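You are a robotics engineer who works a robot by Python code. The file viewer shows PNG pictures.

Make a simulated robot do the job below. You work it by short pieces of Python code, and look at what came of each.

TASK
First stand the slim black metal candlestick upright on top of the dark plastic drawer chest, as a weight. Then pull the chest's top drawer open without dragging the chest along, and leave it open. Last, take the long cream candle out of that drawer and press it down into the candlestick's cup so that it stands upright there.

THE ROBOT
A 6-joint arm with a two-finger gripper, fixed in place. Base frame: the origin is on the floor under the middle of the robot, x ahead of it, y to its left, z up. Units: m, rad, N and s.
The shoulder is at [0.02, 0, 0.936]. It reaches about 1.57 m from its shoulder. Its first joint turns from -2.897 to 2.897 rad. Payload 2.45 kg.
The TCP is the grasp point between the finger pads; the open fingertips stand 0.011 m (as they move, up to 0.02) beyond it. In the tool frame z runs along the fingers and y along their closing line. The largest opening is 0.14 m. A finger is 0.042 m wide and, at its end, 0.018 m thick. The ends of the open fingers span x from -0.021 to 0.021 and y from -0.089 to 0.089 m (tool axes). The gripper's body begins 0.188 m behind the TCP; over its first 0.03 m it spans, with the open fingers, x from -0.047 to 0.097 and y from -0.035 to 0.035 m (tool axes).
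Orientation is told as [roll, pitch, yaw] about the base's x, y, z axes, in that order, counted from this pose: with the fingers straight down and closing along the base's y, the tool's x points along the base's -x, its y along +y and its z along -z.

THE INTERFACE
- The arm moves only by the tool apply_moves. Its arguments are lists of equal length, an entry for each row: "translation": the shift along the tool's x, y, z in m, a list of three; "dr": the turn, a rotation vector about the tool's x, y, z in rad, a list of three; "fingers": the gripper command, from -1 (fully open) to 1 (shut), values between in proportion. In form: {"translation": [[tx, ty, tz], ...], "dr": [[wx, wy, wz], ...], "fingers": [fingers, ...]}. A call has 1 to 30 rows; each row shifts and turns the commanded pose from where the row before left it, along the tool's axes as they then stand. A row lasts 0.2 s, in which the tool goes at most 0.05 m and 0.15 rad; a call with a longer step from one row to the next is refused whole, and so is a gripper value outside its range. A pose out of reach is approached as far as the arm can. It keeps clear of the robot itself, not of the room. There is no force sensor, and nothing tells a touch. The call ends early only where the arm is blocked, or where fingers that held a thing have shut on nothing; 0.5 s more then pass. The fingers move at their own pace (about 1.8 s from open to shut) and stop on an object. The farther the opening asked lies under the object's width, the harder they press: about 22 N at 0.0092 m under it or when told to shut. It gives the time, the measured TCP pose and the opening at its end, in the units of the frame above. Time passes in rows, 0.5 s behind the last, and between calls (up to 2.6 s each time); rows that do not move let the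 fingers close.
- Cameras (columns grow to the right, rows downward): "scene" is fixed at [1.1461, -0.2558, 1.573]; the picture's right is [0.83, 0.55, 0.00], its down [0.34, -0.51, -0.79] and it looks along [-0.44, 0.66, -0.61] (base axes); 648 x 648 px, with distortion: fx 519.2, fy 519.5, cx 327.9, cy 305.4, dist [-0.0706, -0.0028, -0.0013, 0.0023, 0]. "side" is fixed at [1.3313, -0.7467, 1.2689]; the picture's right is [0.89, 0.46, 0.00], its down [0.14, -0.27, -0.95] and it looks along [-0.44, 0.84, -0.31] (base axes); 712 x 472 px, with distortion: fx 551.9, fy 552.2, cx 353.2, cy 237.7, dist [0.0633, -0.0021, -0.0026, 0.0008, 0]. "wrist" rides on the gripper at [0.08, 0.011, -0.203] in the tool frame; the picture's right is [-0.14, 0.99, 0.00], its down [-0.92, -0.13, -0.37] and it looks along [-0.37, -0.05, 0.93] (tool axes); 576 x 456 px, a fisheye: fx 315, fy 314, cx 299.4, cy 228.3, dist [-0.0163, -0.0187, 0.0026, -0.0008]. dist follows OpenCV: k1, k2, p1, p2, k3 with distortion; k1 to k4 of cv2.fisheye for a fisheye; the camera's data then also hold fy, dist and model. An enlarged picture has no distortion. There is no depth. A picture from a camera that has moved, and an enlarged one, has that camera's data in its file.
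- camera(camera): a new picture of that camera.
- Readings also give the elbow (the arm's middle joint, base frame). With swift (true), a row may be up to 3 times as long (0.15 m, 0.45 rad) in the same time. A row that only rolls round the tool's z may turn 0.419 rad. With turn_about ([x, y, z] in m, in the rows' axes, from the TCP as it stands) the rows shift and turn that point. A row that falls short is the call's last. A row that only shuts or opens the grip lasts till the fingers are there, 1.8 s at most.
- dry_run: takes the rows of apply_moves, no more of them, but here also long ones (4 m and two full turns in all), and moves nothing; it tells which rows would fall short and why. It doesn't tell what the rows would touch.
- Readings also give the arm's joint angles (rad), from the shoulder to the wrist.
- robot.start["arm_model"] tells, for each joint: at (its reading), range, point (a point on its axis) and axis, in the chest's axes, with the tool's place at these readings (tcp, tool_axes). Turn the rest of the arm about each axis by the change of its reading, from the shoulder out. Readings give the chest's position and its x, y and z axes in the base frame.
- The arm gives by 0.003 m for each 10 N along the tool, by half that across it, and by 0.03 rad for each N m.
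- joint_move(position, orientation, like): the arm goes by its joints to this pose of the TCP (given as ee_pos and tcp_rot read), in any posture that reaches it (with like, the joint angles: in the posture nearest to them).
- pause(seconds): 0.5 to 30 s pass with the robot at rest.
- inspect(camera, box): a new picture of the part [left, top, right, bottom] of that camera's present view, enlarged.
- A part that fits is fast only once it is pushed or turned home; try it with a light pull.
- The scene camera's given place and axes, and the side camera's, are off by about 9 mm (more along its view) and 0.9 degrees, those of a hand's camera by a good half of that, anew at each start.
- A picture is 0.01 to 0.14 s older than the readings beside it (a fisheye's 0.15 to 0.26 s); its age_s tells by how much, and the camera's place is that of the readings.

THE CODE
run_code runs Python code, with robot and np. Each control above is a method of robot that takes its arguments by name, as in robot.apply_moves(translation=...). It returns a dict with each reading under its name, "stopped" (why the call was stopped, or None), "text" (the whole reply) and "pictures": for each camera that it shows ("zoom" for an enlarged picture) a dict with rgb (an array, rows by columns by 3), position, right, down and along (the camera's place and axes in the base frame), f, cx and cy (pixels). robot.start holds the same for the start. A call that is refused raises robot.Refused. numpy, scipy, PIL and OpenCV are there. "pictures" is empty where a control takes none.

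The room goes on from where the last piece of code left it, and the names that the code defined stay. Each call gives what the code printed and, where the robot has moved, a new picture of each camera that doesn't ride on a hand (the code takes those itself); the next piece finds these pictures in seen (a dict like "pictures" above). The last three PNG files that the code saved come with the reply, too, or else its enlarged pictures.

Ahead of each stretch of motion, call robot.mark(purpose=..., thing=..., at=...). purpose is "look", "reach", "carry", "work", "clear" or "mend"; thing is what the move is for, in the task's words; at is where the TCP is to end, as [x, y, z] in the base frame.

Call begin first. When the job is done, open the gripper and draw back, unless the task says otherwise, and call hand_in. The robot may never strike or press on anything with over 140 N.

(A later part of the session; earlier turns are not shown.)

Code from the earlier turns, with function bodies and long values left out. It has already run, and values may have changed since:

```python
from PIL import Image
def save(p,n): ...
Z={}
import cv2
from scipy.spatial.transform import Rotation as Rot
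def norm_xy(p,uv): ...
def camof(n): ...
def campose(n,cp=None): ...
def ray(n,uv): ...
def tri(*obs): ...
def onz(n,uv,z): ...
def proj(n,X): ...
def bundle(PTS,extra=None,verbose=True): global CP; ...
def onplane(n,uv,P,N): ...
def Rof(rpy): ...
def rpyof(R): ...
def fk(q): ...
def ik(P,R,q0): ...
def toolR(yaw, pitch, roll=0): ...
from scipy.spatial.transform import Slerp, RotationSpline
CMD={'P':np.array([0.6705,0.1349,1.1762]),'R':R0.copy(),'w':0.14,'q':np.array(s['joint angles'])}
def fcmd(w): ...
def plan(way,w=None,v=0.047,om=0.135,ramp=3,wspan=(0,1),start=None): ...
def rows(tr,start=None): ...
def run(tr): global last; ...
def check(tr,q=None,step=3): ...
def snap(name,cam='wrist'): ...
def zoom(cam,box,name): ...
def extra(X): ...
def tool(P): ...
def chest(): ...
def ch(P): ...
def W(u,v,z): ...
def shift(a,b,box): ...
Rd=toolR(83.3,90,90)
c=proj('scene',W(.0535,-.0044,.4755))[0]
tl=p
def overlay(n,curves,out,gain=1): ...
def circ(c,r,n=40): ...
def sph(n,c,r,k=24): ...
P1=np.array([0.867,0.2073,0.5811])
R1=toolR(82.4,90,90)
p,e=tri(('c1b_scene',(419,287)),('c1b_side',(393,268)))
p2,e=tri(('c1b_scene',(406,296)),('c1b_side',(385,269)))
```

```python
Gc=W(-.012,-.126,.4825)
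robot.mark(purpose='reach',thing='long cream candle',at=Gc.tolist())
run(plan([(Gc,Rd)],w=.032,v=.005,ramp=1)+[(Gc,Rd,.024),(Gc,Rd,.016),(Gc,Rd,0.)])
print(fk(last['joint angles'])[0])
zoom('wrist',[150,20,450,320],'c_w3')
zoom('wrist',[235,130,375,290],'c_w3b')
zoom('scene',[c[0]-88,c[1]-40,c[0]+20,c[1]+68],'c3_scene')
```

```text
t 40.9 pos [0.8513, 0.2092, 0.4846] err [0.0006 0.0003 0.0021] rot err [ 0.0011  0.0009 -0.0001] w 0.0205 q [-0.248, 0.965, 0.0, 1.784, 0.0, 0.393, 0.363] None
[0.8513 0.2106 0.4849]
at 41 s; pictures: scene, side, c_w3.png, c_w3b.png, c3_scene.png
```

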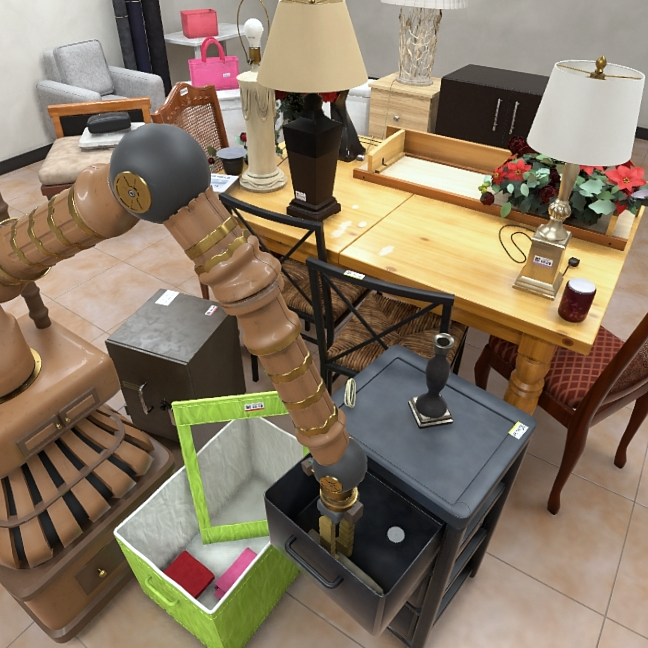

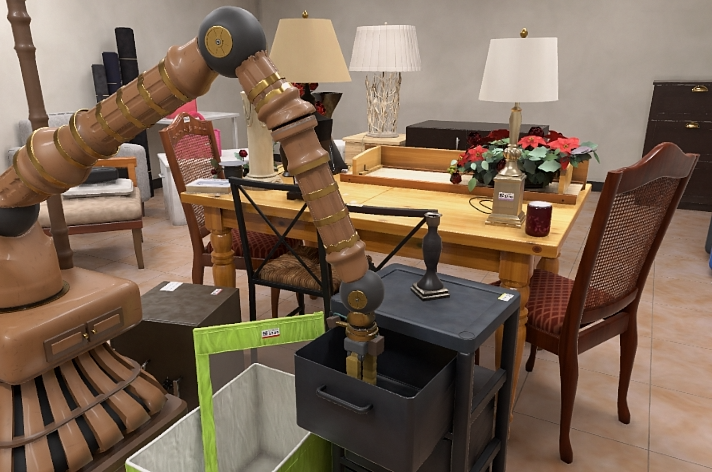

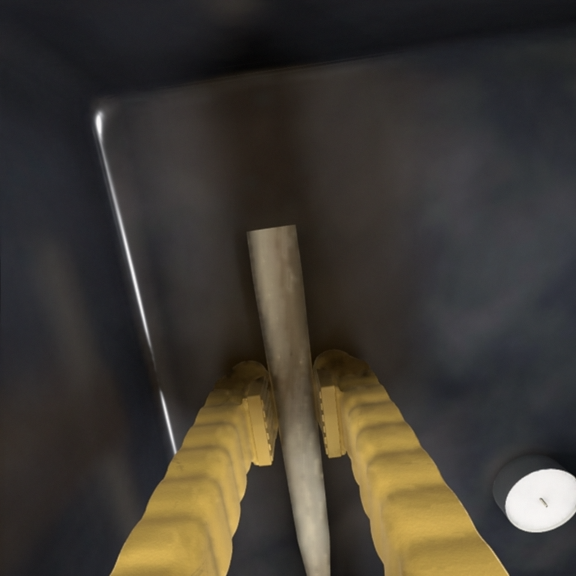

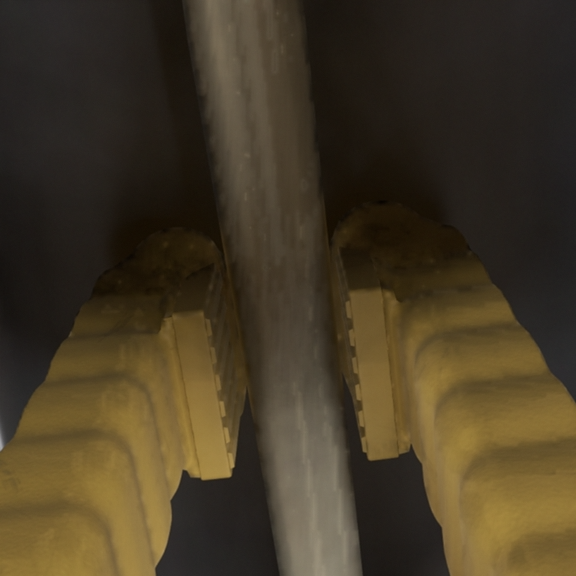

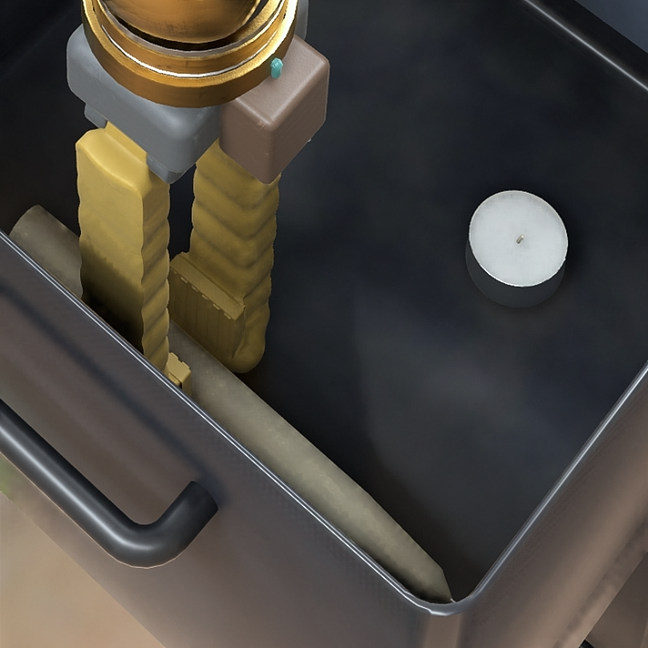

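```python
c=proj('scene',[.901,.49,.92])[0];BS=[c[0]-54,c[1]-54,c[0]+54,c[1]+54];zoom('scene',BS,'k_scene')
c=proj('side',[.901,.49,.92])[0];BD=[c[0]-60,c[1]-40,c[0]+60,c[1]+40];zoom('side',BD,'k_side')
CUP=np.array([.901,.490,.906])
for psi in (50,60,70):
    Ri=toolR(psi,0)
    A=CUP+[0,0,.03]-Ri@[.078,0,.008]
    Rm=lambda t:Slerp([0,1],Rot.from_matrix([Rd,Ri]))(t).as_matrix()
    tr=plan([(W(-.012,-.126,.70),Rd),(W(-.012,-.10,.85),Rm(.3)),(W(-.005,.03,1.02),Rm(.8)),(A,Ri)],v=.045)
    print(psi,len(tr));check(tr,step=2)
```

```text
50 22
0 [0.8507 0.2089 0.495 ] [-0.25  0.95  0.    1.79  0.    0.4   0.36] 0.0000 beige 0.77 white 0.72
2 [0.8507 0.2089 0.5574] [-0.25  0.87  0.    1.8   0.    0.46  0.36] 0.0000 beige 0.77 white 0.72
4 [0.8507 0.2089 0.6447] [-0.25  0.77  0.    1.81  0.    0.56  0.36] 0.0000 beige 0.77 white 0.72
6 [0.8509 0.2104 0.732 ] [-0.25  0.67  0.    1.81  0.01  0.63  0.34] 0.0000 beige 0.77 white 0.72
8 [0.8523 0.2213 0.7998] [-0.24  0.54  0.    1.94  0.13  0.41  0.12] 0.0000 beige 0.78 white 0.71
10 [0.8544 0.2359 0.8539] [-0.23  0.45  0.    2.04  0.68  0.21 -0.54] 0.0000 beige 0.78 white 0.69
12 [0.8589 0.2605 0.9191] [-0.22  0.38  0.    2.12  1.83  0.24 -1.79] 0.0000 beige 0.79 white 0.67
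14 [0.866  0.2962 0.9799] [-0.22  0.35  0.    2.16  2.26  0.44 -2.31] 0.0000 beige 0.79 white 0.63
16 [0.8749 0.3429 1.0166] [-0.23  0.38  0.    2.18  2.43  0.7  -2.58] 0.0000 beige 0.77 white 0.58
18 [0.8855 0.4099 1.0194] [-0.28  0.49  0.    2.17  2.52  1.   -2.78] 0.0000 beige 0.73 white 0.52
20 [0.8941 0.4716 1.0154] [-0.33  0.57  0.    2.12  2.56  1.16 -2.89] 0.0000 beige 0.70 white 0.45
21 [0.8959 0.4839 1.014 ] [-0.34  0.59  0.    2.1   2.56  1.19 -2.9 ] 0.0000 beige 0.69 white 0.44
60 22
0 [0.8507 0.2089 0.4953] [-0.25  0.95  0.    1.79  0.    0.4   0.36] 0.0000 beige 0.77 white 0.72
2 [0.8507 0.2089 0.5593] [-0.25  0.87  0.    1.8   0.    0.47  0.36] 0.0000 beige 0.77 white 0.72
4 [0.8507 0.2089 0.649 ] [-0.25  0.77  0.    1.81  0.    0.57  0.36] 0.0000 beige 0.77 white 0.72
6 [0.851  0.2109 0.7386] [-0.24  0.66  0.    1.82  0.02  0.62  0.32] 0.0000 beige 0.78 white 0.72
8 [0.8524 0.222  0.803 ] [-0.23  0.54  0.    1.94  0.22  0.41 -0.  ] 0.0000 beige 0.78 white 0.71
10 [0.8545 0.2366 0.8563] [-0.2   0.45  0.    2.04  0.87  0.26 -0.78] 0.0000 beige 0.79 white 0.69
12 [0.8589 0.2611 0.9207] [-0.18  0.39  0.    2.1   1.67  0.33 -1.69] 0.0000 beige 0.80 white 0.67
14 [0.866  0.2965 0.9804] [-0.17  0.37  0.    2.13  2.01  0.53 -2.14] 0.0000 beige 0.80 white 0.63
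16 [0.8747 0.3423 1.0165] [-0.18  0.4   0.    2.14  2.17  0.78 -2.42] 0.0000 beige 0.77 white 0.58
18 [0.8855 0.4073 1.0195] [-0.22  0.51  0.    2.11  2.27  1.05 -2.65] 0.0000 beige 0.74 white 0.52
20 [0.8951 0.4705 1.0155] [-0.27  0.6   0.    2.05  2.31  1.2  -2.77] 0.0000 beige 0.70 white 0.45
21 [0.897  0.4831 1.014 ] [-0.28  0.62  0.    2.03  2.31  1.23 -2.79] 0.0000 beige 0.70 white 0.44
70 23
0 [0.8507 0.2089 0.495 ] [-0.25  0.95  0.    1.79  0.    0.4   0.36] 0.0000 beige 0.77 white 0.72
2 [0.8507 0.2089 0.5577] [-0.25  0.87  0.    1.8   0.    0.46  0.36] 0.0000 beige 0.77 white 0.72
4 [0.8507 0.2089 0.6455] [-0.25  0.77  0.    1.81  0.    0.56  0.36] 0.0000 beige 0.77 white 0.72
6 [0.8509 0.2104 0.7332] [-0.24  0.66  0.    1.81  0.02  0.63  0.32] 0.0000 beige 0.78 white 0.72
8 [0.8522 0.2205 0.7968] [-0.22  0.55  0.    1.92  0.24  0.44 -0.03] 0.0000 beige 0.79 white 0.71
10 [0.854  0.2332 0.8452] [-0.19  0.47  0.    2.01  0.8   0.32 -0.72] 0.0000 beige 0.80 white 0.69
12 [0.8575 0.2538 0.904 ] [-0.16  0.42  0.    2.07  1.43  0.39 -1.49] 0.0000 beige 0.81 white 0.67
14 [0.8634 0.2841 0.963 ] [-0.13  0.39  0.    2.09  1.75  0.57 -1.92] 0.0000 beige 0.81 white 0.64
16 [0.8711 0.3235 1.0066] [-0.13  0.41  0.    2.09  1.91  0.78 -2.2 ] 0.0000 beige 0.79 white 0.60
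18 [0.8801 0.3725 1.02  ] [-0.14  0.49  0.    2.07  2.01  1.01 -2.44] 0.0000 beige 0.76 white 0.55
20 [0.8922 0.4455 1.0176] [-0.2   0.6   0.    1.99  2.07  1.21 -2.61] 0.0000 beige 0.72 white 0.48
22 [0.8983 0.4825 1.014 ] [-0.23  0.66  0.    1.94  2.08  1.28 -2.68] 0.0000 beige 0.70 white 0.44
at 41 s; pictures: k_scene.png, k_side.png
```

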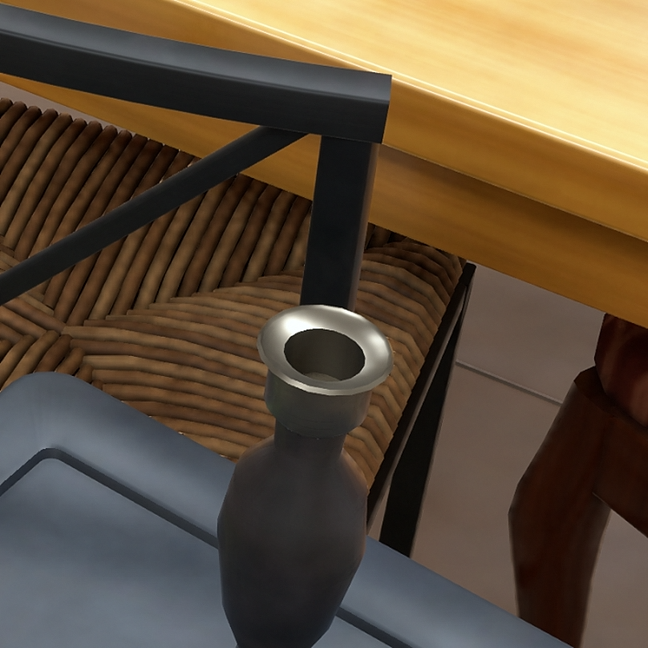

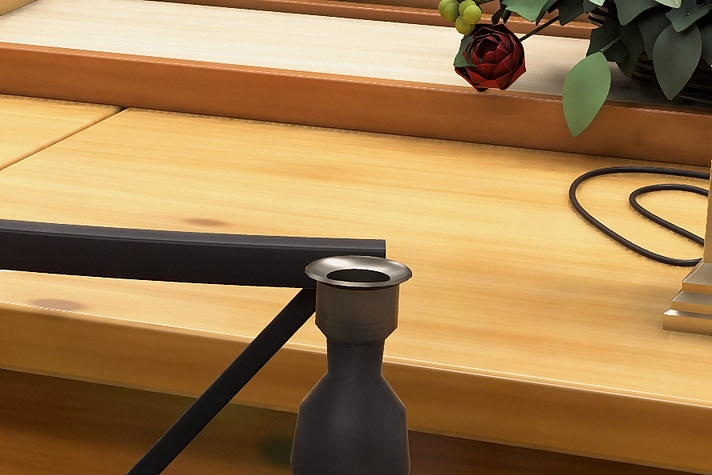

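```python
CUP,e=tri(('k_scene',(325,348.5)),('k_side',(358.5,270.5)));print(CUP,e)
Ri=toolR(70,0)
A=CUP+[0,0,.025]-Ri@[.078,0,.008]
tr=plan([(W(-.012,-.126,.70),Rd),(W(-.012,-.10,.85),Rm(.3)),(W(-.005,.03,1.02),Rm(.8)),(A,Ri)],v=.045,om=.115)
d=robot.dry_run(**rows(tr))['text'];print(len(tr),d);assert 'every row' in d
robot.mark(purpose='carry',thing='long cream candle',at=A.tolist())
run(tr)
zoom('wrist',[160,30,440,380],'k_w1')
c=proj('scene',CUP+[0,0,.1])[0];BS2=[c[0]-75,c[1]-75,c[0]+75,c[1]+75];zoom('scene',BS2,'k1_scene')
c=proj('side',CUP+[0,0,.1])[0];BD2=[c[0]-99,c[1]-66,c[0]+99,c[1]+66];zoom('side',BD2,'k1_side')
```

```text
[0.9011 0.4926 0.9072] [0.0001 0.0001]
25 every row is in reach
t 46.4 pos [0.8982, 0.4866, 1.007] err [-0.0001  0.0016 -0.0032] rot err [-0.0038  0.0029  0.0033] w 0.0205 q [-0.236, 0.663, 0.0, 1.943, 2.084, 1.283, -2.679] None
at 46 s; pictures: scene, side, k_w1.png, k1_scene.png, k1_side.png
```

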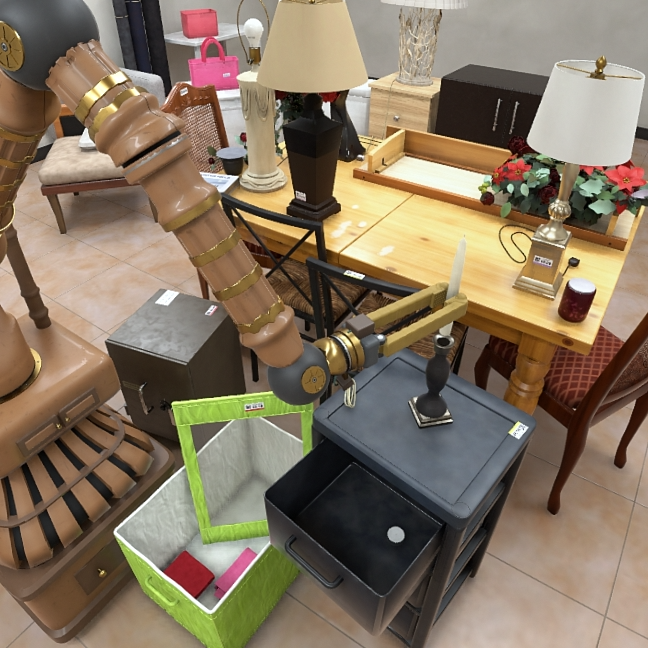

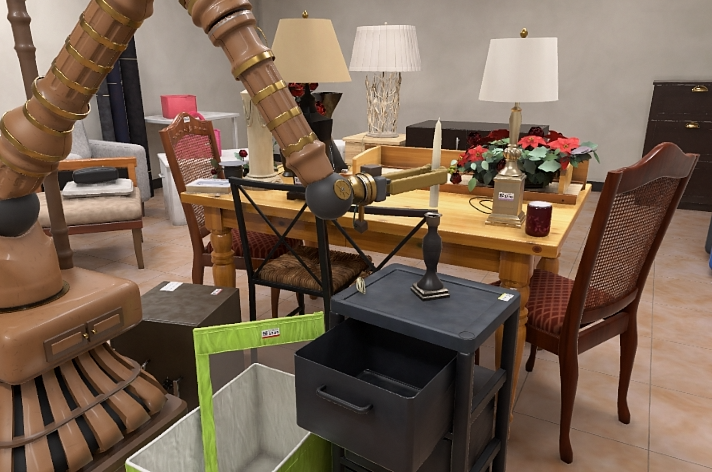

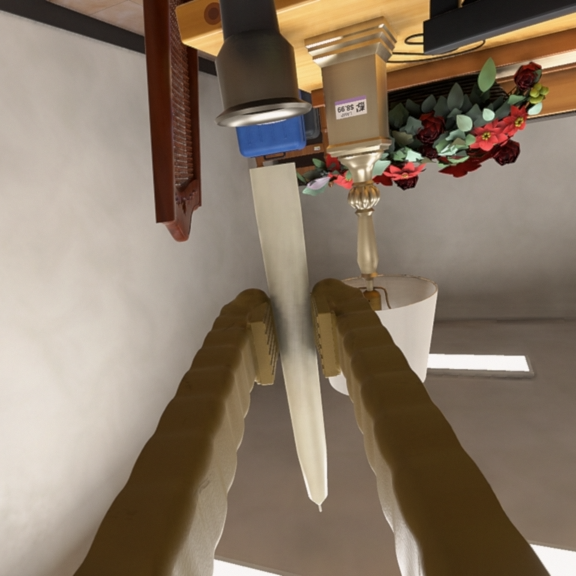

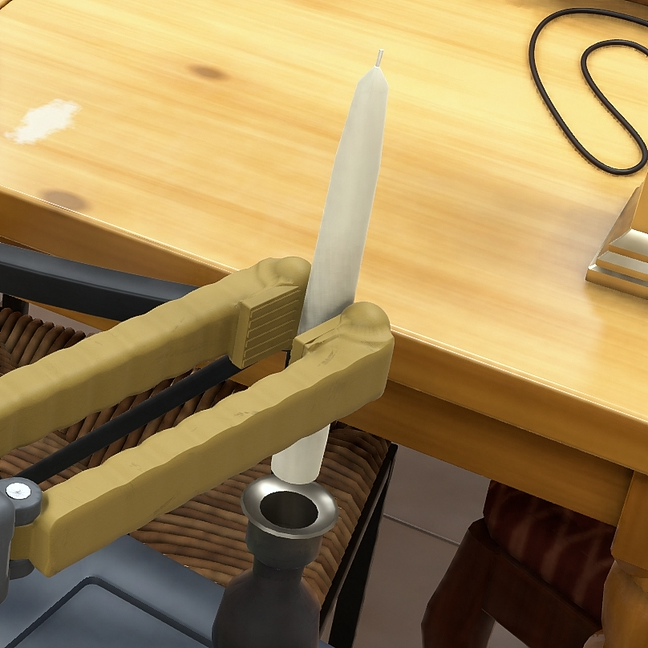

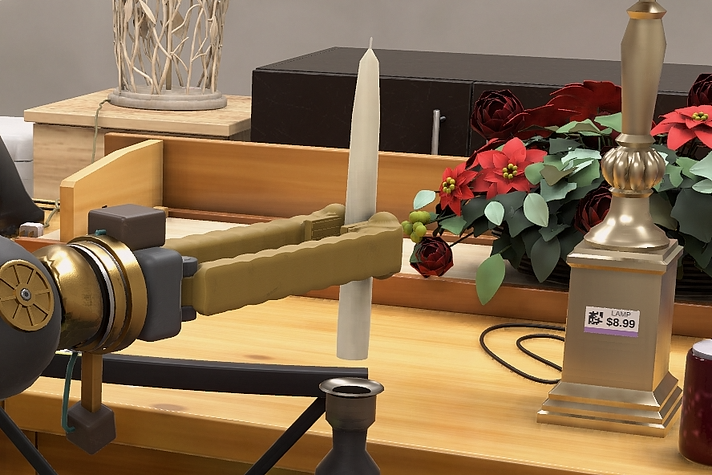

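```python
BW=[235,45,335,145]
zoom('wrist',BW,'k_w1b');zoom('scene',BS,'k1b_scene');zoom('side',BD,'k1b_side')
tip,e=tri(('k_w1',(319.5,503)),('k1_scene',(377,67)),('k1_side',(370.5,48)));print(tip,e,tool(tip))
foot,e=tri(('k_w1',(272,166)),('k1_scene',(295,466)),('k1_side',(352,355.5)));print(foot,e,tool(foot))
cup,e=tri(('k_w1',(264,116)),('k1_scene',(290,506)),('k1_side',(351.5,387)));print(cup,e)
print((tip-foot)/np.linalg.norm(tip-foot),np.linalg.norm(tip-foot),foot-cup)
for i,n in enumerate(['k_w1b','k1b_scene','k1b_side']): overlay(n,[circ(cup,.0218,24),circ(foot,.0105,16)],f'o{i}.png')
```

```text
[0.9026 0.4971 1.1308] [0.0003 0.0004 0.0004] [-0.1239 -0.0004  0.0108]
[0.9004 0.4934 0.9284] [0.0005 0.0006 0.0001] [0.0785 0.0002 0.0075]
[0.9012 0.4924 0.9071] [0.0006 0.0003 0.0003]
[0.0112 0.0181 0.9998] 0.20239886672153304 [-0.0008  0.001   0.0213]
at 46 s; pictures: o0.png, o1.png, o2.png
```

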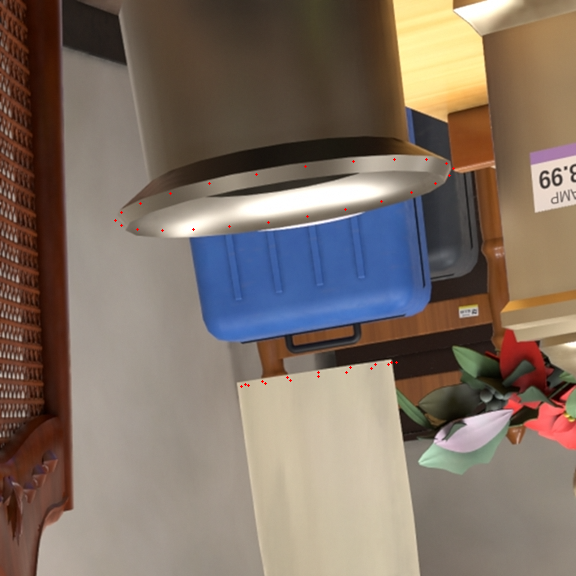

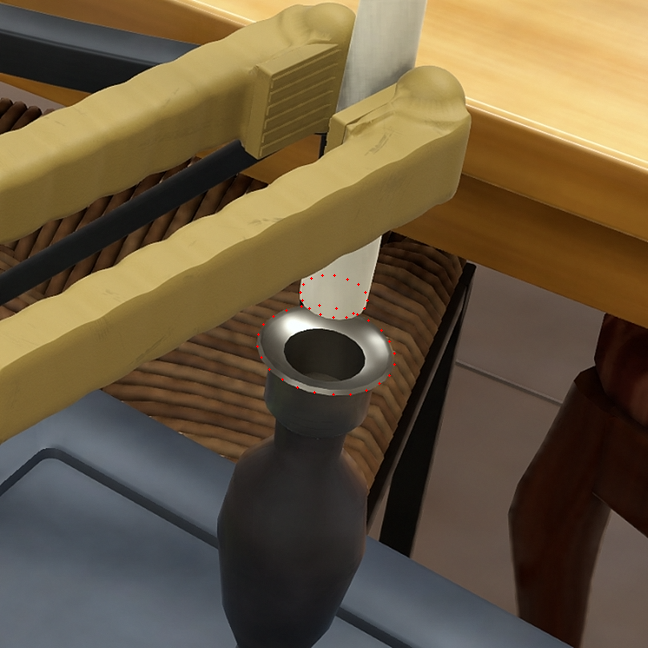

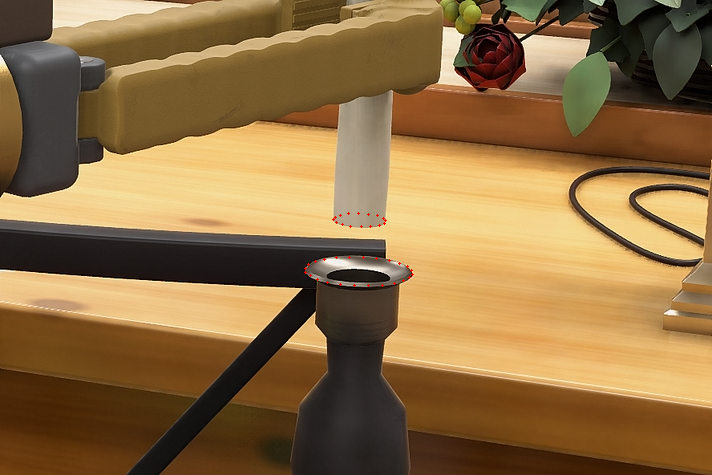

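```python
o,_=campose('k_scene');N=cup-o;N[2]=0;N/=np.linalg.norm(N)
print('hole top',onplane('k_scene',(328,328),cup+.013*N,N),'floor',onplane('k_scene',(321,373),cup+.013*N,N))
ax=(tip-foot)/np.linalg.norm(tip-foot)
Q=Rot.from_rotvec(np.cross(ax,[0,0,1])).as_matrix()
Ri2=Q@Ri
off=foot-CMD['P']
tgt=np.array([cup[0],cup[1],cup[2]-.004])
Pm=tgt-Q@off
robot.mark(purpose='carry',thing='long cream candle',at=Pm.tolist())
run(plan([(Pm+[0,0,.009],Ri2),(Pm,Ri2)],v=.007,ramp=2))
def look(k):
    zoom('wrist',[160,30,440,380],f'k_w{k}');zoom('scene',BS2,f'k{k}_scene');zoom('side',BD2,f'k{k}_side')
    zoom('wrist',BW,f'k_w{k}b');zoom('scene',BS,f'k{k}b_scene');zoom('side',BD,f'k{k}b_side')
    print('tip shift in hand',shift('k_w1',f'k_w{k}',(290,460,354,524)),'stick shift',shift('k_side',f'k{k}b_side',(290,290,418,418)))
look(2)
```

```text
hole top [0.8969 0.5047 0.9052] floor [0.8972 0.5048 0.8858]
t 47.9 pos [0.8971, 0.4833, 0.9836] err [-0.0012  0.0007 -0.0011] rot err [-0.0012 -0.0009  0.0024] w 0.0205 q [-0.232, 0.7, 0.0, 1.951, 2.101, 1.325, -2.728] None
tip shift in hand ((-0.058148638509948114, -0.04786327711527605), 0.9938315784092993) stick shift ((-0.006224097265658202, -0.018977236842061984), 1.022029751446098)
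at 48 s; pictures: scene, side, k_w2b.png, k2b_scene.png, k2b_side.png
```

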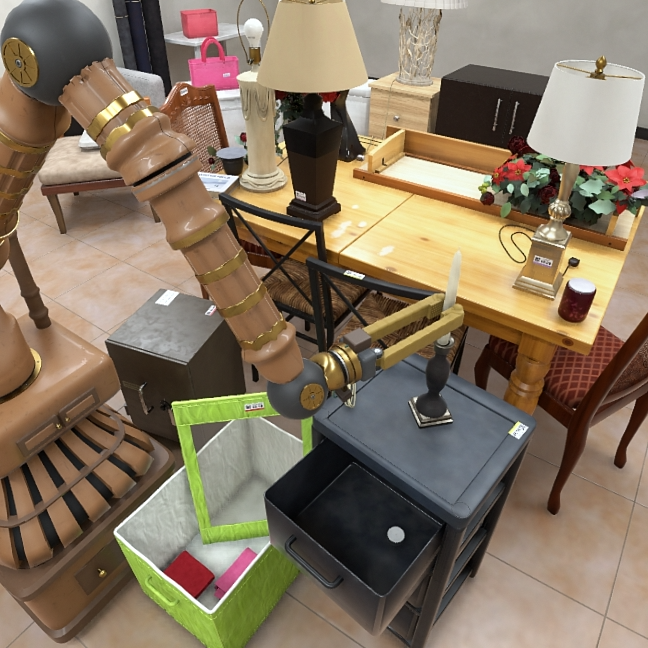

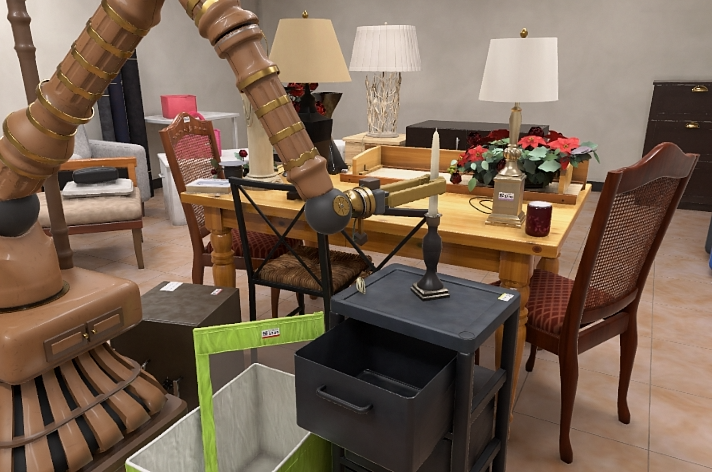

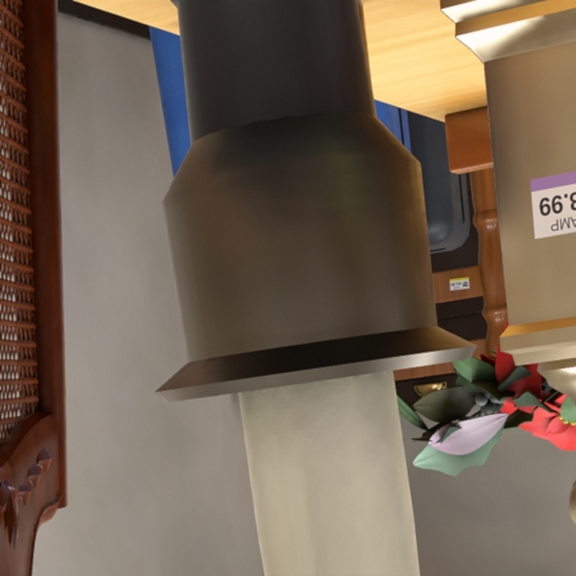

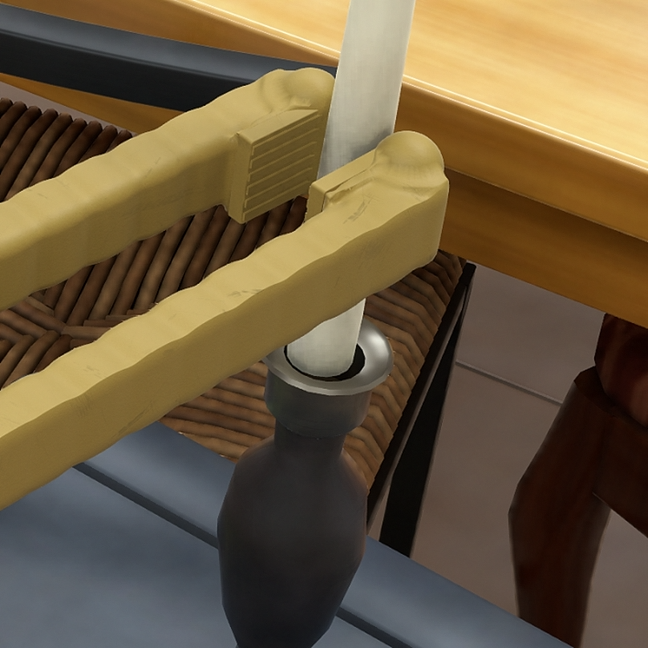

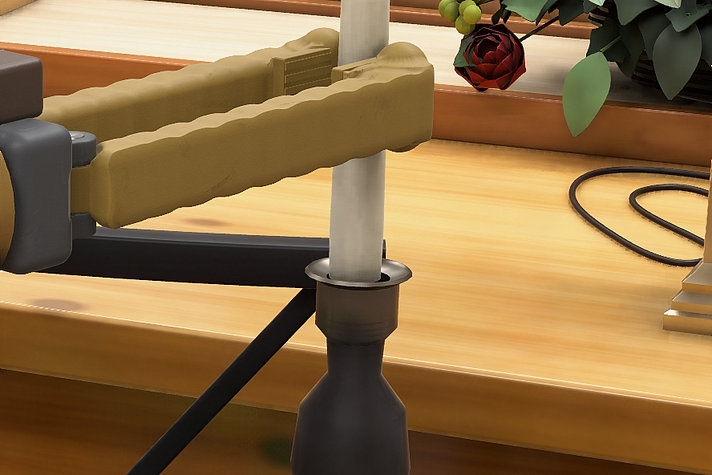

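```python
Pc=CMD['P']+.0018*np.array([.39,.92,0])
Pd=Pc+[0,0,-.0225]
robot.mark(purpose='work',thing='long cream candle',at=Pd.tolist())
run(plan([(Pc+[0,0,-.005],Ri2),(Pd,Ri2)],v=.0035,ramp=2))
print(fk(last['joint angles'])[0])
look(3)
print('tip in side',shift('k2_side','k3_side',(335,40,399,168)))
save(Z['k3_side'],'k3_side.png')
```

```text
t 49.8 pos [0.8989, 0.4845, 0.9628] err [-0.0001  0.0002  0.0006] rot err [-0.0022  0.0013 -0.0005] w 0.0205 q [-0.234, 0.726, 0.0, 1.948, 2.108, 1.337, -2.747] None
[0.8987 0.4846 0.9634]
tip shift in hand ((0.00924251728762826, -0.029374727967621084), 0.9950581430457532) stick shift ((0.012325611202030018, -0.03172211709923545), 1.028875612653792)
tip in side ((1.7671335081321864, 32.08790416742294), 0.5091011272743344)
at 50 s; pictures: scene, side, k3b_scene.png, k3b_side.png, k3_side.png
```

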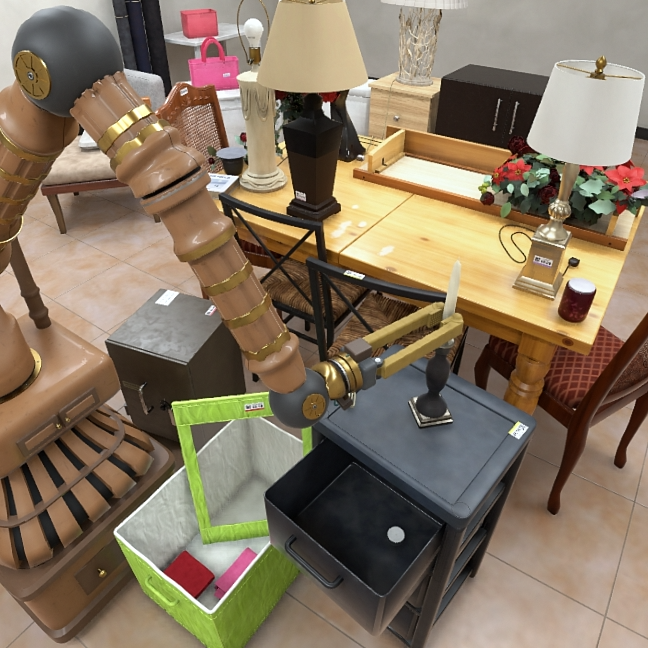

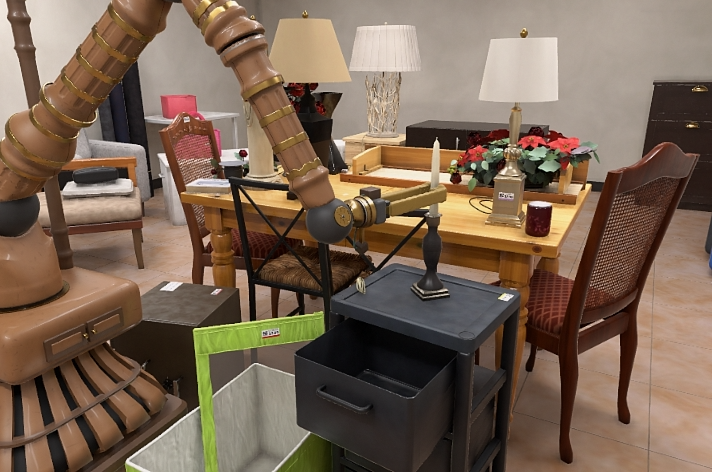

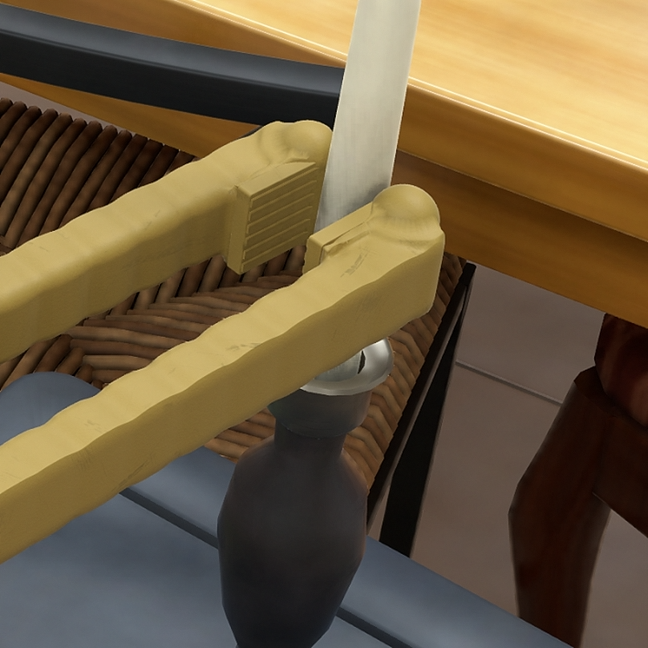

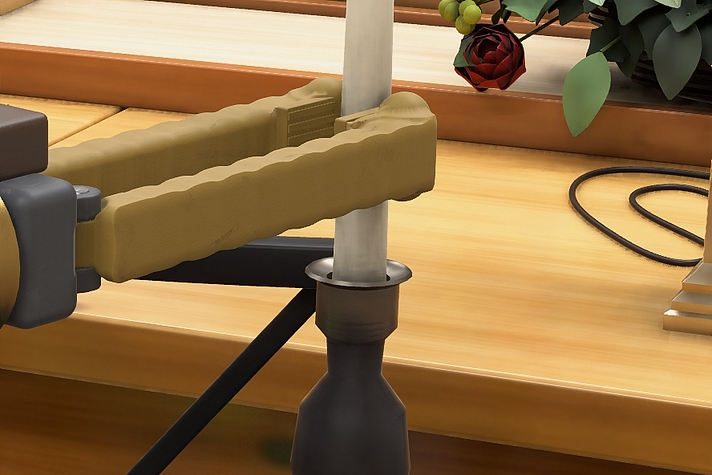

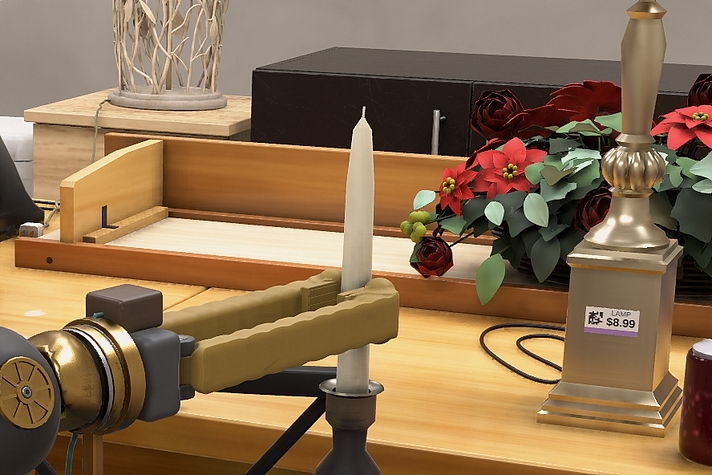

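```python
c=proj('side',[.901,.493,1.08])[0];BT=[c[0]-60,c[1]-40,c[0]+60,c[1]+40];zoom('side',BT,'t3_side')
run([(Pd+[0,0,-.00125],Ri2,0.),(Pd+[0,0,-.0025],Ri2,0.)])
print(fk(last['joint angles'])[0])
look(4);zoom('side',BT,'t4_side')
def tipz(n):
    im=Z[n]['rgb'].astype(float).mean(2)
    w=np.clip((im[205:255,335:380]-60)/100,0,1).sum(1)
    return 205+np.interp(12,np.maximum.accumulate(w),np.arange(50))
print('tip rows',tipz('t3_side'),tipz('t4_side'),'cup in hand',shift('k_w3b','k_w4b',(140,440,268,568)))
save(Z['k_w3b'],'k_w3b.png');save(Z['k_w4b'],'k_w4b.png')
```

```text
t 50.5 pos [0.899, 0.4842, 0.9627] err [ 0.     -0.0001  0.003 ] rot err [ 0.0024 -0.0009  0.0025] w 0.0205 q [-0.234, 0.728, 0.0, 1.948, 2.11, 1.342, -2.749] None
[0.8987 0.4846 0.9632]
tip shift in hand ((-0.02611846053854805, -0.05176888212319142), 0.9978012267965823) stick shift ((0.02494085875940044, -0.05297886615313985), 1.0461793625727296)
tip rows 228.01408450704224 228.92266666666666 cup in hand ((0.17745023420731343, 0.6929712962651848), 1.0087244622409344)
at 50 s; pictures: scene, side, t4_side.png, k_w3b.png, k_w4b.png
```

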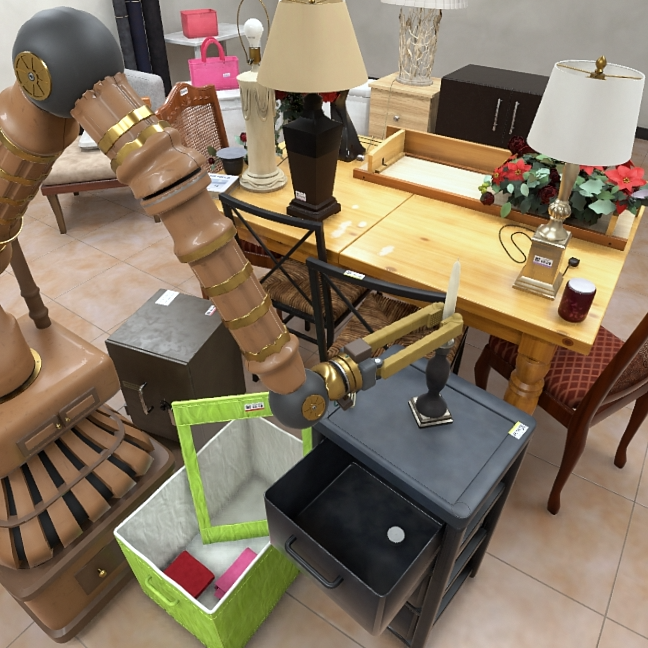

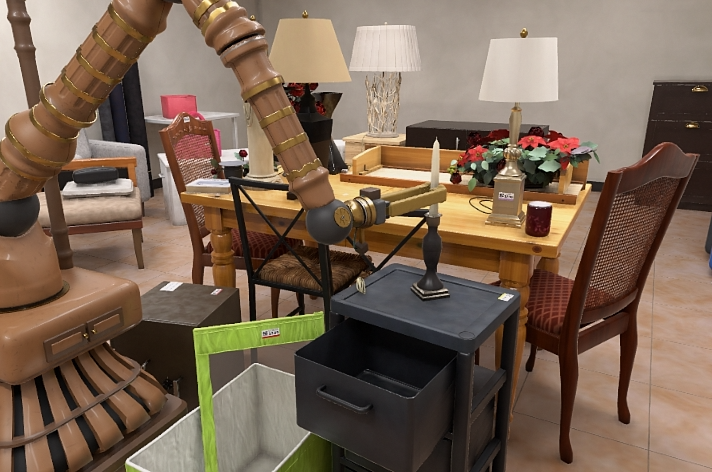

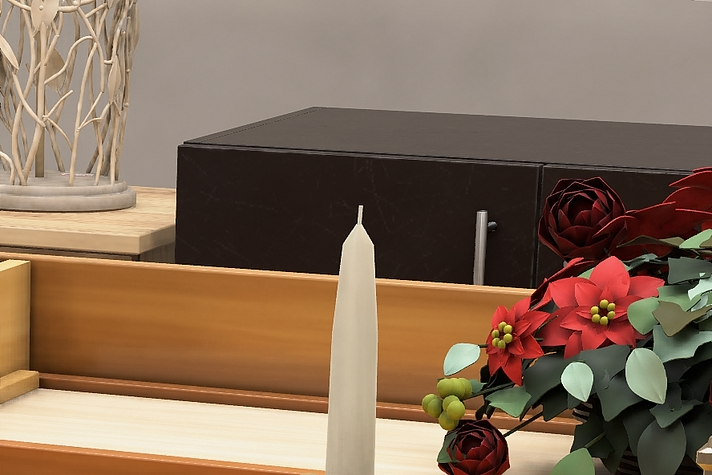

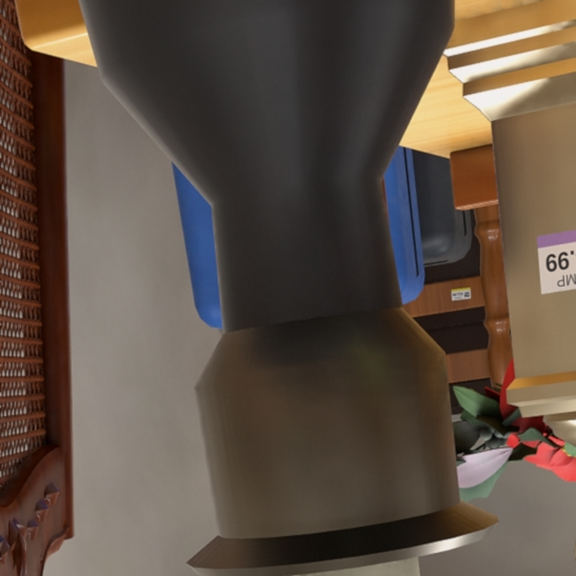

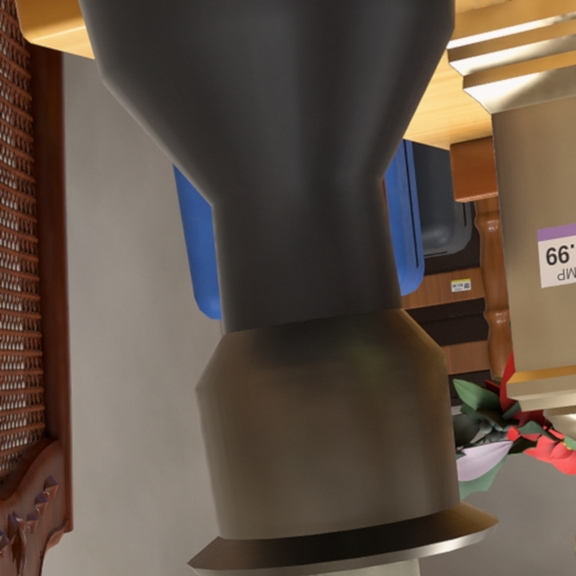

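```python
c=proj('side',[.901,.493,.8])[0];BB=[c[0]-90,c[1]-60,c[0]+90,c[1]+60];zoom('side',BB,'b4_side')
robot.mark(purpose='work',thing='long cream candle',at=(Pd+[0,0,.004]).tolist())
run(plan([(Pd+[0,0,.004],Ri2)],v=.002,ramp=1))
look(5);zoom('side',BT,'t5_side')
print('tip rows',tipz('t3_side'),tipz('t5_side'),'cup in hand',shift('k_w3b','k_w5b',(140,440,268,568)))
zoom('side',BB,'b5_side');save(Z['k_w5b'],'k_w5b.png')
```

```text
t 51.5 pos [0.8991, 0.484, 0.9663] err [ 0.0001 -0.0003  0.0001] rot err [-0.004   0.0003  0.0024] w 0.0205 q [-0.234, 0.723, 0.0, 1.948, 2.107, 1.335, -2.747] None
tip shift in hand ((-0.3590400461650063, 0.05173884056578615), 0.9991635722108185) stick shift ((0.014200471214053323, -0.016816837437360732), 1.0271667707711458)
tip rows 228.01408450704224 224.6720867208672 cup in hand ((0.39374370452880214, -2.351271022132323), 0.9647743187379092)
at 52 s; pictures: scene, side, t5_side.png, b5_side.png, k_w5b.png
```

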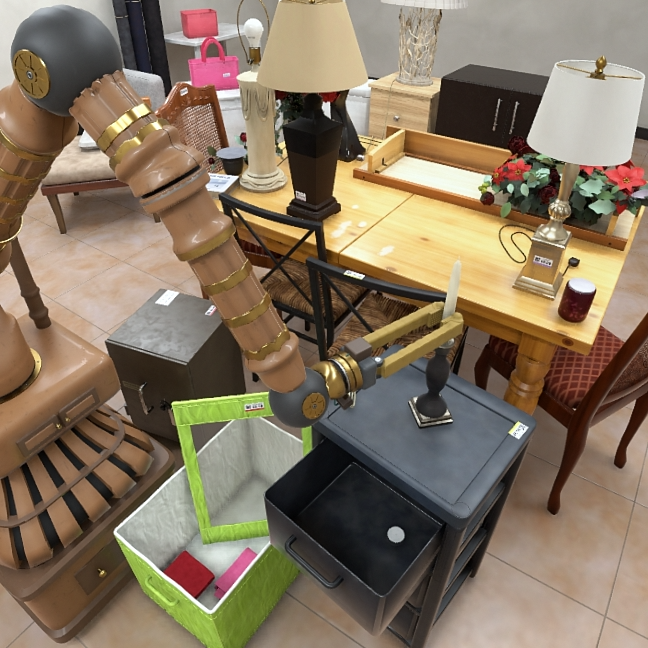

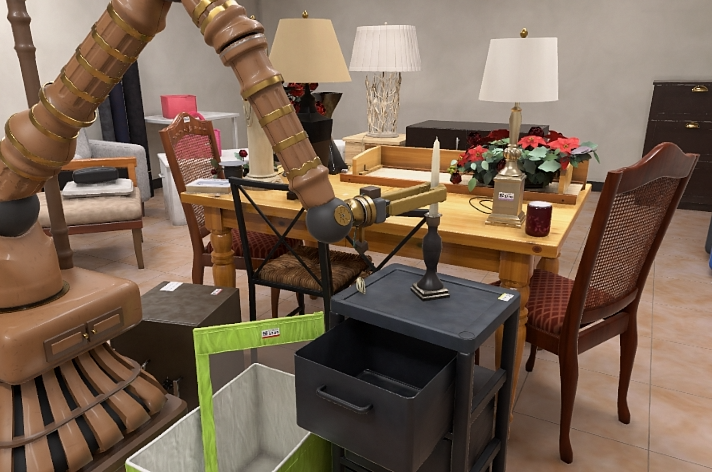

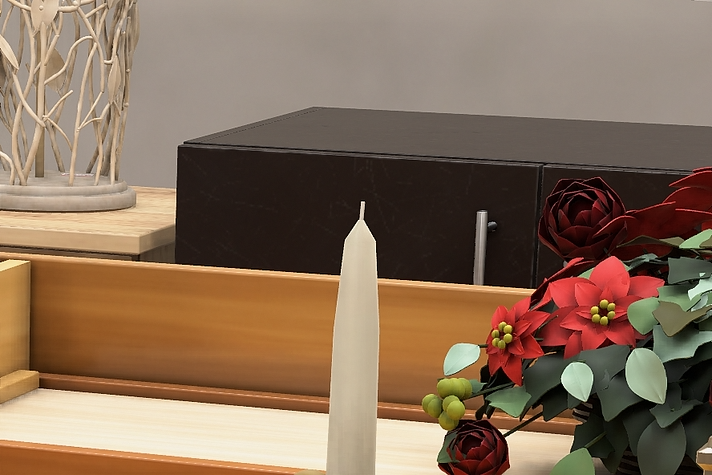

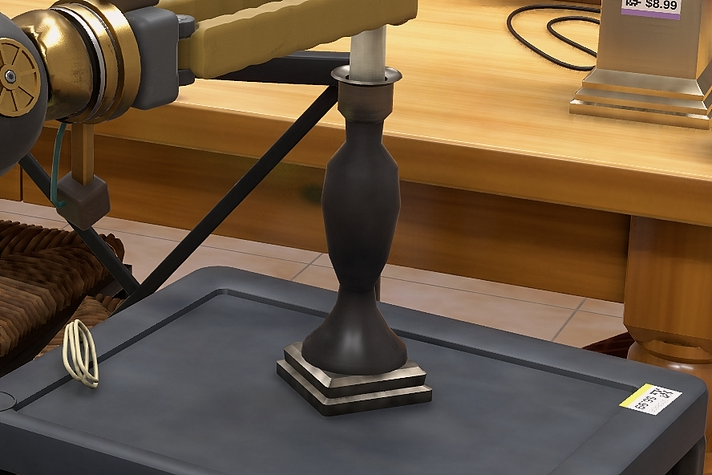

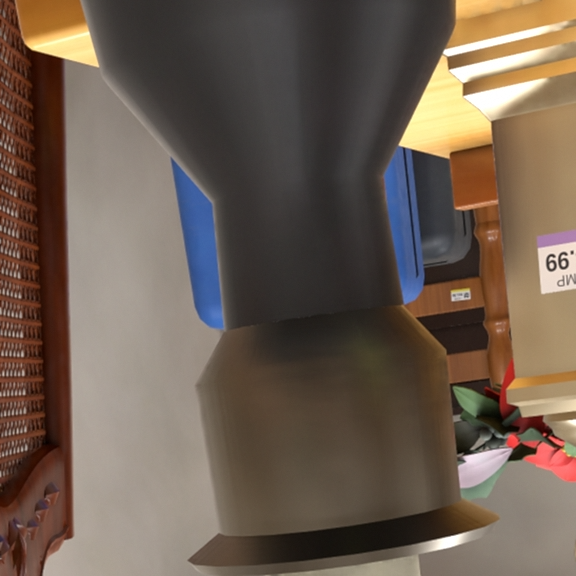

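```python
def strip(ns,box,k,out):
    ims=[np.array(Image.fromarray(Z[n]['rgb']).crop(box).resize(((box[2]-box[0])*k,(box[3]-box[1])*k),Image.BICUBIC)) for n in ns]
    d=np.clip(128+3*(ims[-1].astype(int)-ims[-2]),0,255).astype(np.uint8)
    Image.fromarray(np.hstack(ims+[d])).save(out)
strip(['k4b_side','k5b_side'],(295,240,420,360),3,'o1.png')
strip(['b4_side','b5_side'],(265,290,445,430),2,'o2.png')
def tm(a,b,box,m=10):
    A=cv2.resize(Z[a]['rgb'][box[1]:box[3],box[0]:box[2]],None,fx=8,fy=8,interpolation=cv2.INTER_CUBIC);B=cv2.resize(Z[b]['rgb'][box[1]-m:box[3]+m,box[0]-m:box[2]+m],None,fx=8,fy=8,interpolation=cv2.INTER_CUBIC)
    r=cv2.matchTemplate(B,A,cv2.TM_CCOEFF_NORMED);_,v,_,l=cv2.minMaxLoc(r);return np.array(l)/8-m,round(v,3)
for k in (3,4,5): print(k,'rim',tm('k2b_side',f'k{k}b_side',(392,260,416,290)),'tip',tm('t3_side',f't{k}_side',(340,198,380,250)),'cup/hand',tm('k_w3b',f'k_w{k}b',(180,525,260,566)),'bg/hand',tm('k_w3b',f'k_w{k}b',(440,280,480,310),14))
print('foot',tm('b4_side','b5_side',(280,350,435,420)),'label',tm('b4_side','b5_side',(615,378,685,420)))
```

```text
3 rim (array([0., 0.]), 0.999) tip (array([0., 0.]), 1.0) cup/hand (array([0., 0.]), 1.0) bg/hand (array([0., 0.]), 1.0)
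4 rim (array([0., 0.]), 0.998) tip (array([-1.375,  0.375]), 0.995) cup/hand (array([0.375, 0.75 ]), 0.999) bg/hand (array([-0.125, -8.75 ]), 0.996)
5 rim (array([0., 0.]), 0.999) tip (array([ 0.625, -3.625]), 0.994) cup/hand (array([ 1.   , -2.375]), 0.999) bg/hand (array([-0.375,  0.625]), 0.996)
foot (array([0., 0.]), 0.999) label (array([0., 0.]), 1.0)
at 52 s; pictures: o1.png, o2.png
```

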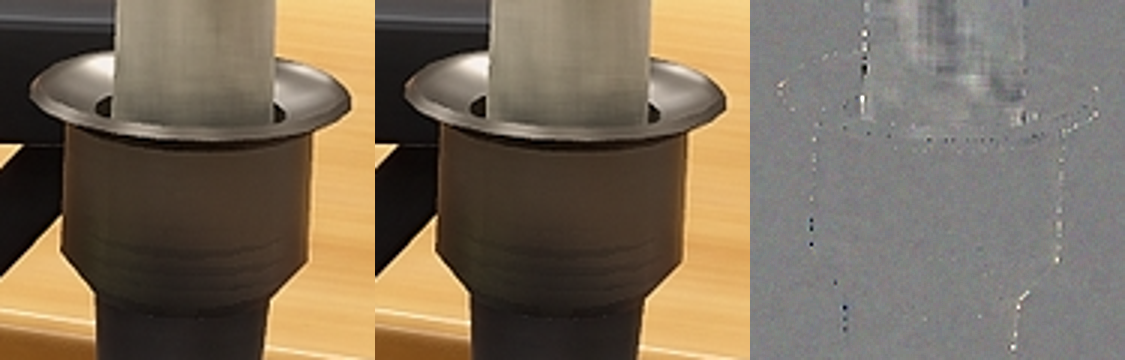

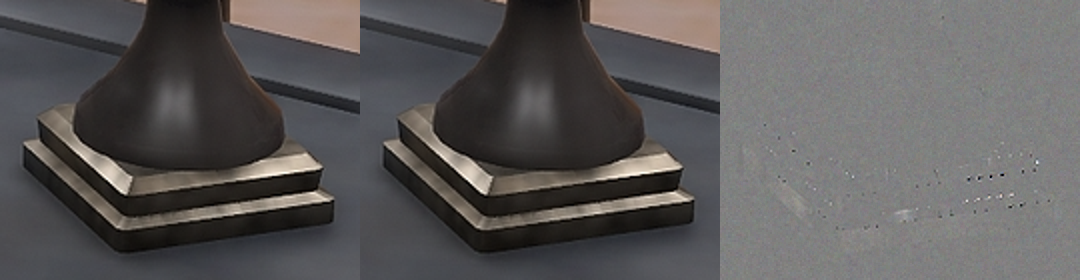

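```python
def meas(k):
    zoom('wrist',[160,30,440,380],f'k_w{k}');zoom('wrist',BW,f'k_w{k}b');zoom('side',BD,f'k{k}b_side');zoom('side',BT,f't{k}_side')
    print(k,'rim',tm('k2b_side',f'k{k}b_side',(392,260,416,290)),'tip',tm('t3_side',f't{k}_side',(340,198,380,250),20),'cup/hand',tm('k_w3b',f'k_w{k}b',(235,290,390,360),40),'bg/hand',tm('k_w3b',f'k_w{k}b',(440,280,480,310),40),'tip/hand',tm('k_w1',f'k_w{k}',(295,470,340,520)))
last=robot.pause(seconds=.5);print(last['text'])
meas(6)
```

```text
clock: 52.0
ee_pos: [0.8991, 0.4841, 0.9664]
tcp_rot: [-2.848, -1.553, -2.211]
grip_width: 0.0205
joint angles: [-0.234, 0.723, 0.0, 1.948, 2.107, 1.335, -2.747]
elbow: [0.505, 0.1165, 1.4287]
chest position: [0.0001, 0.0003, 0.9352]
chest axes: [[1.0, 0.0, -0.0001], [0.0, 1.0, -0.0001], [0.0001, 0.0001, 1.0]]
6 rim (array([0., 0.]), 0.999) tip (array([ 0.625, -4.   ]), 0.994) cup/hand (array([ -0.25, -13.25]), 0.985) bg/hand (array([0.   , 0.125]), 0.998) tip/hand (array([-0.25 , -0.125]), 0.998)
at 52 s; pictures: scene, side, k_w6b.png, k6b_side.png, t6_side.png
```

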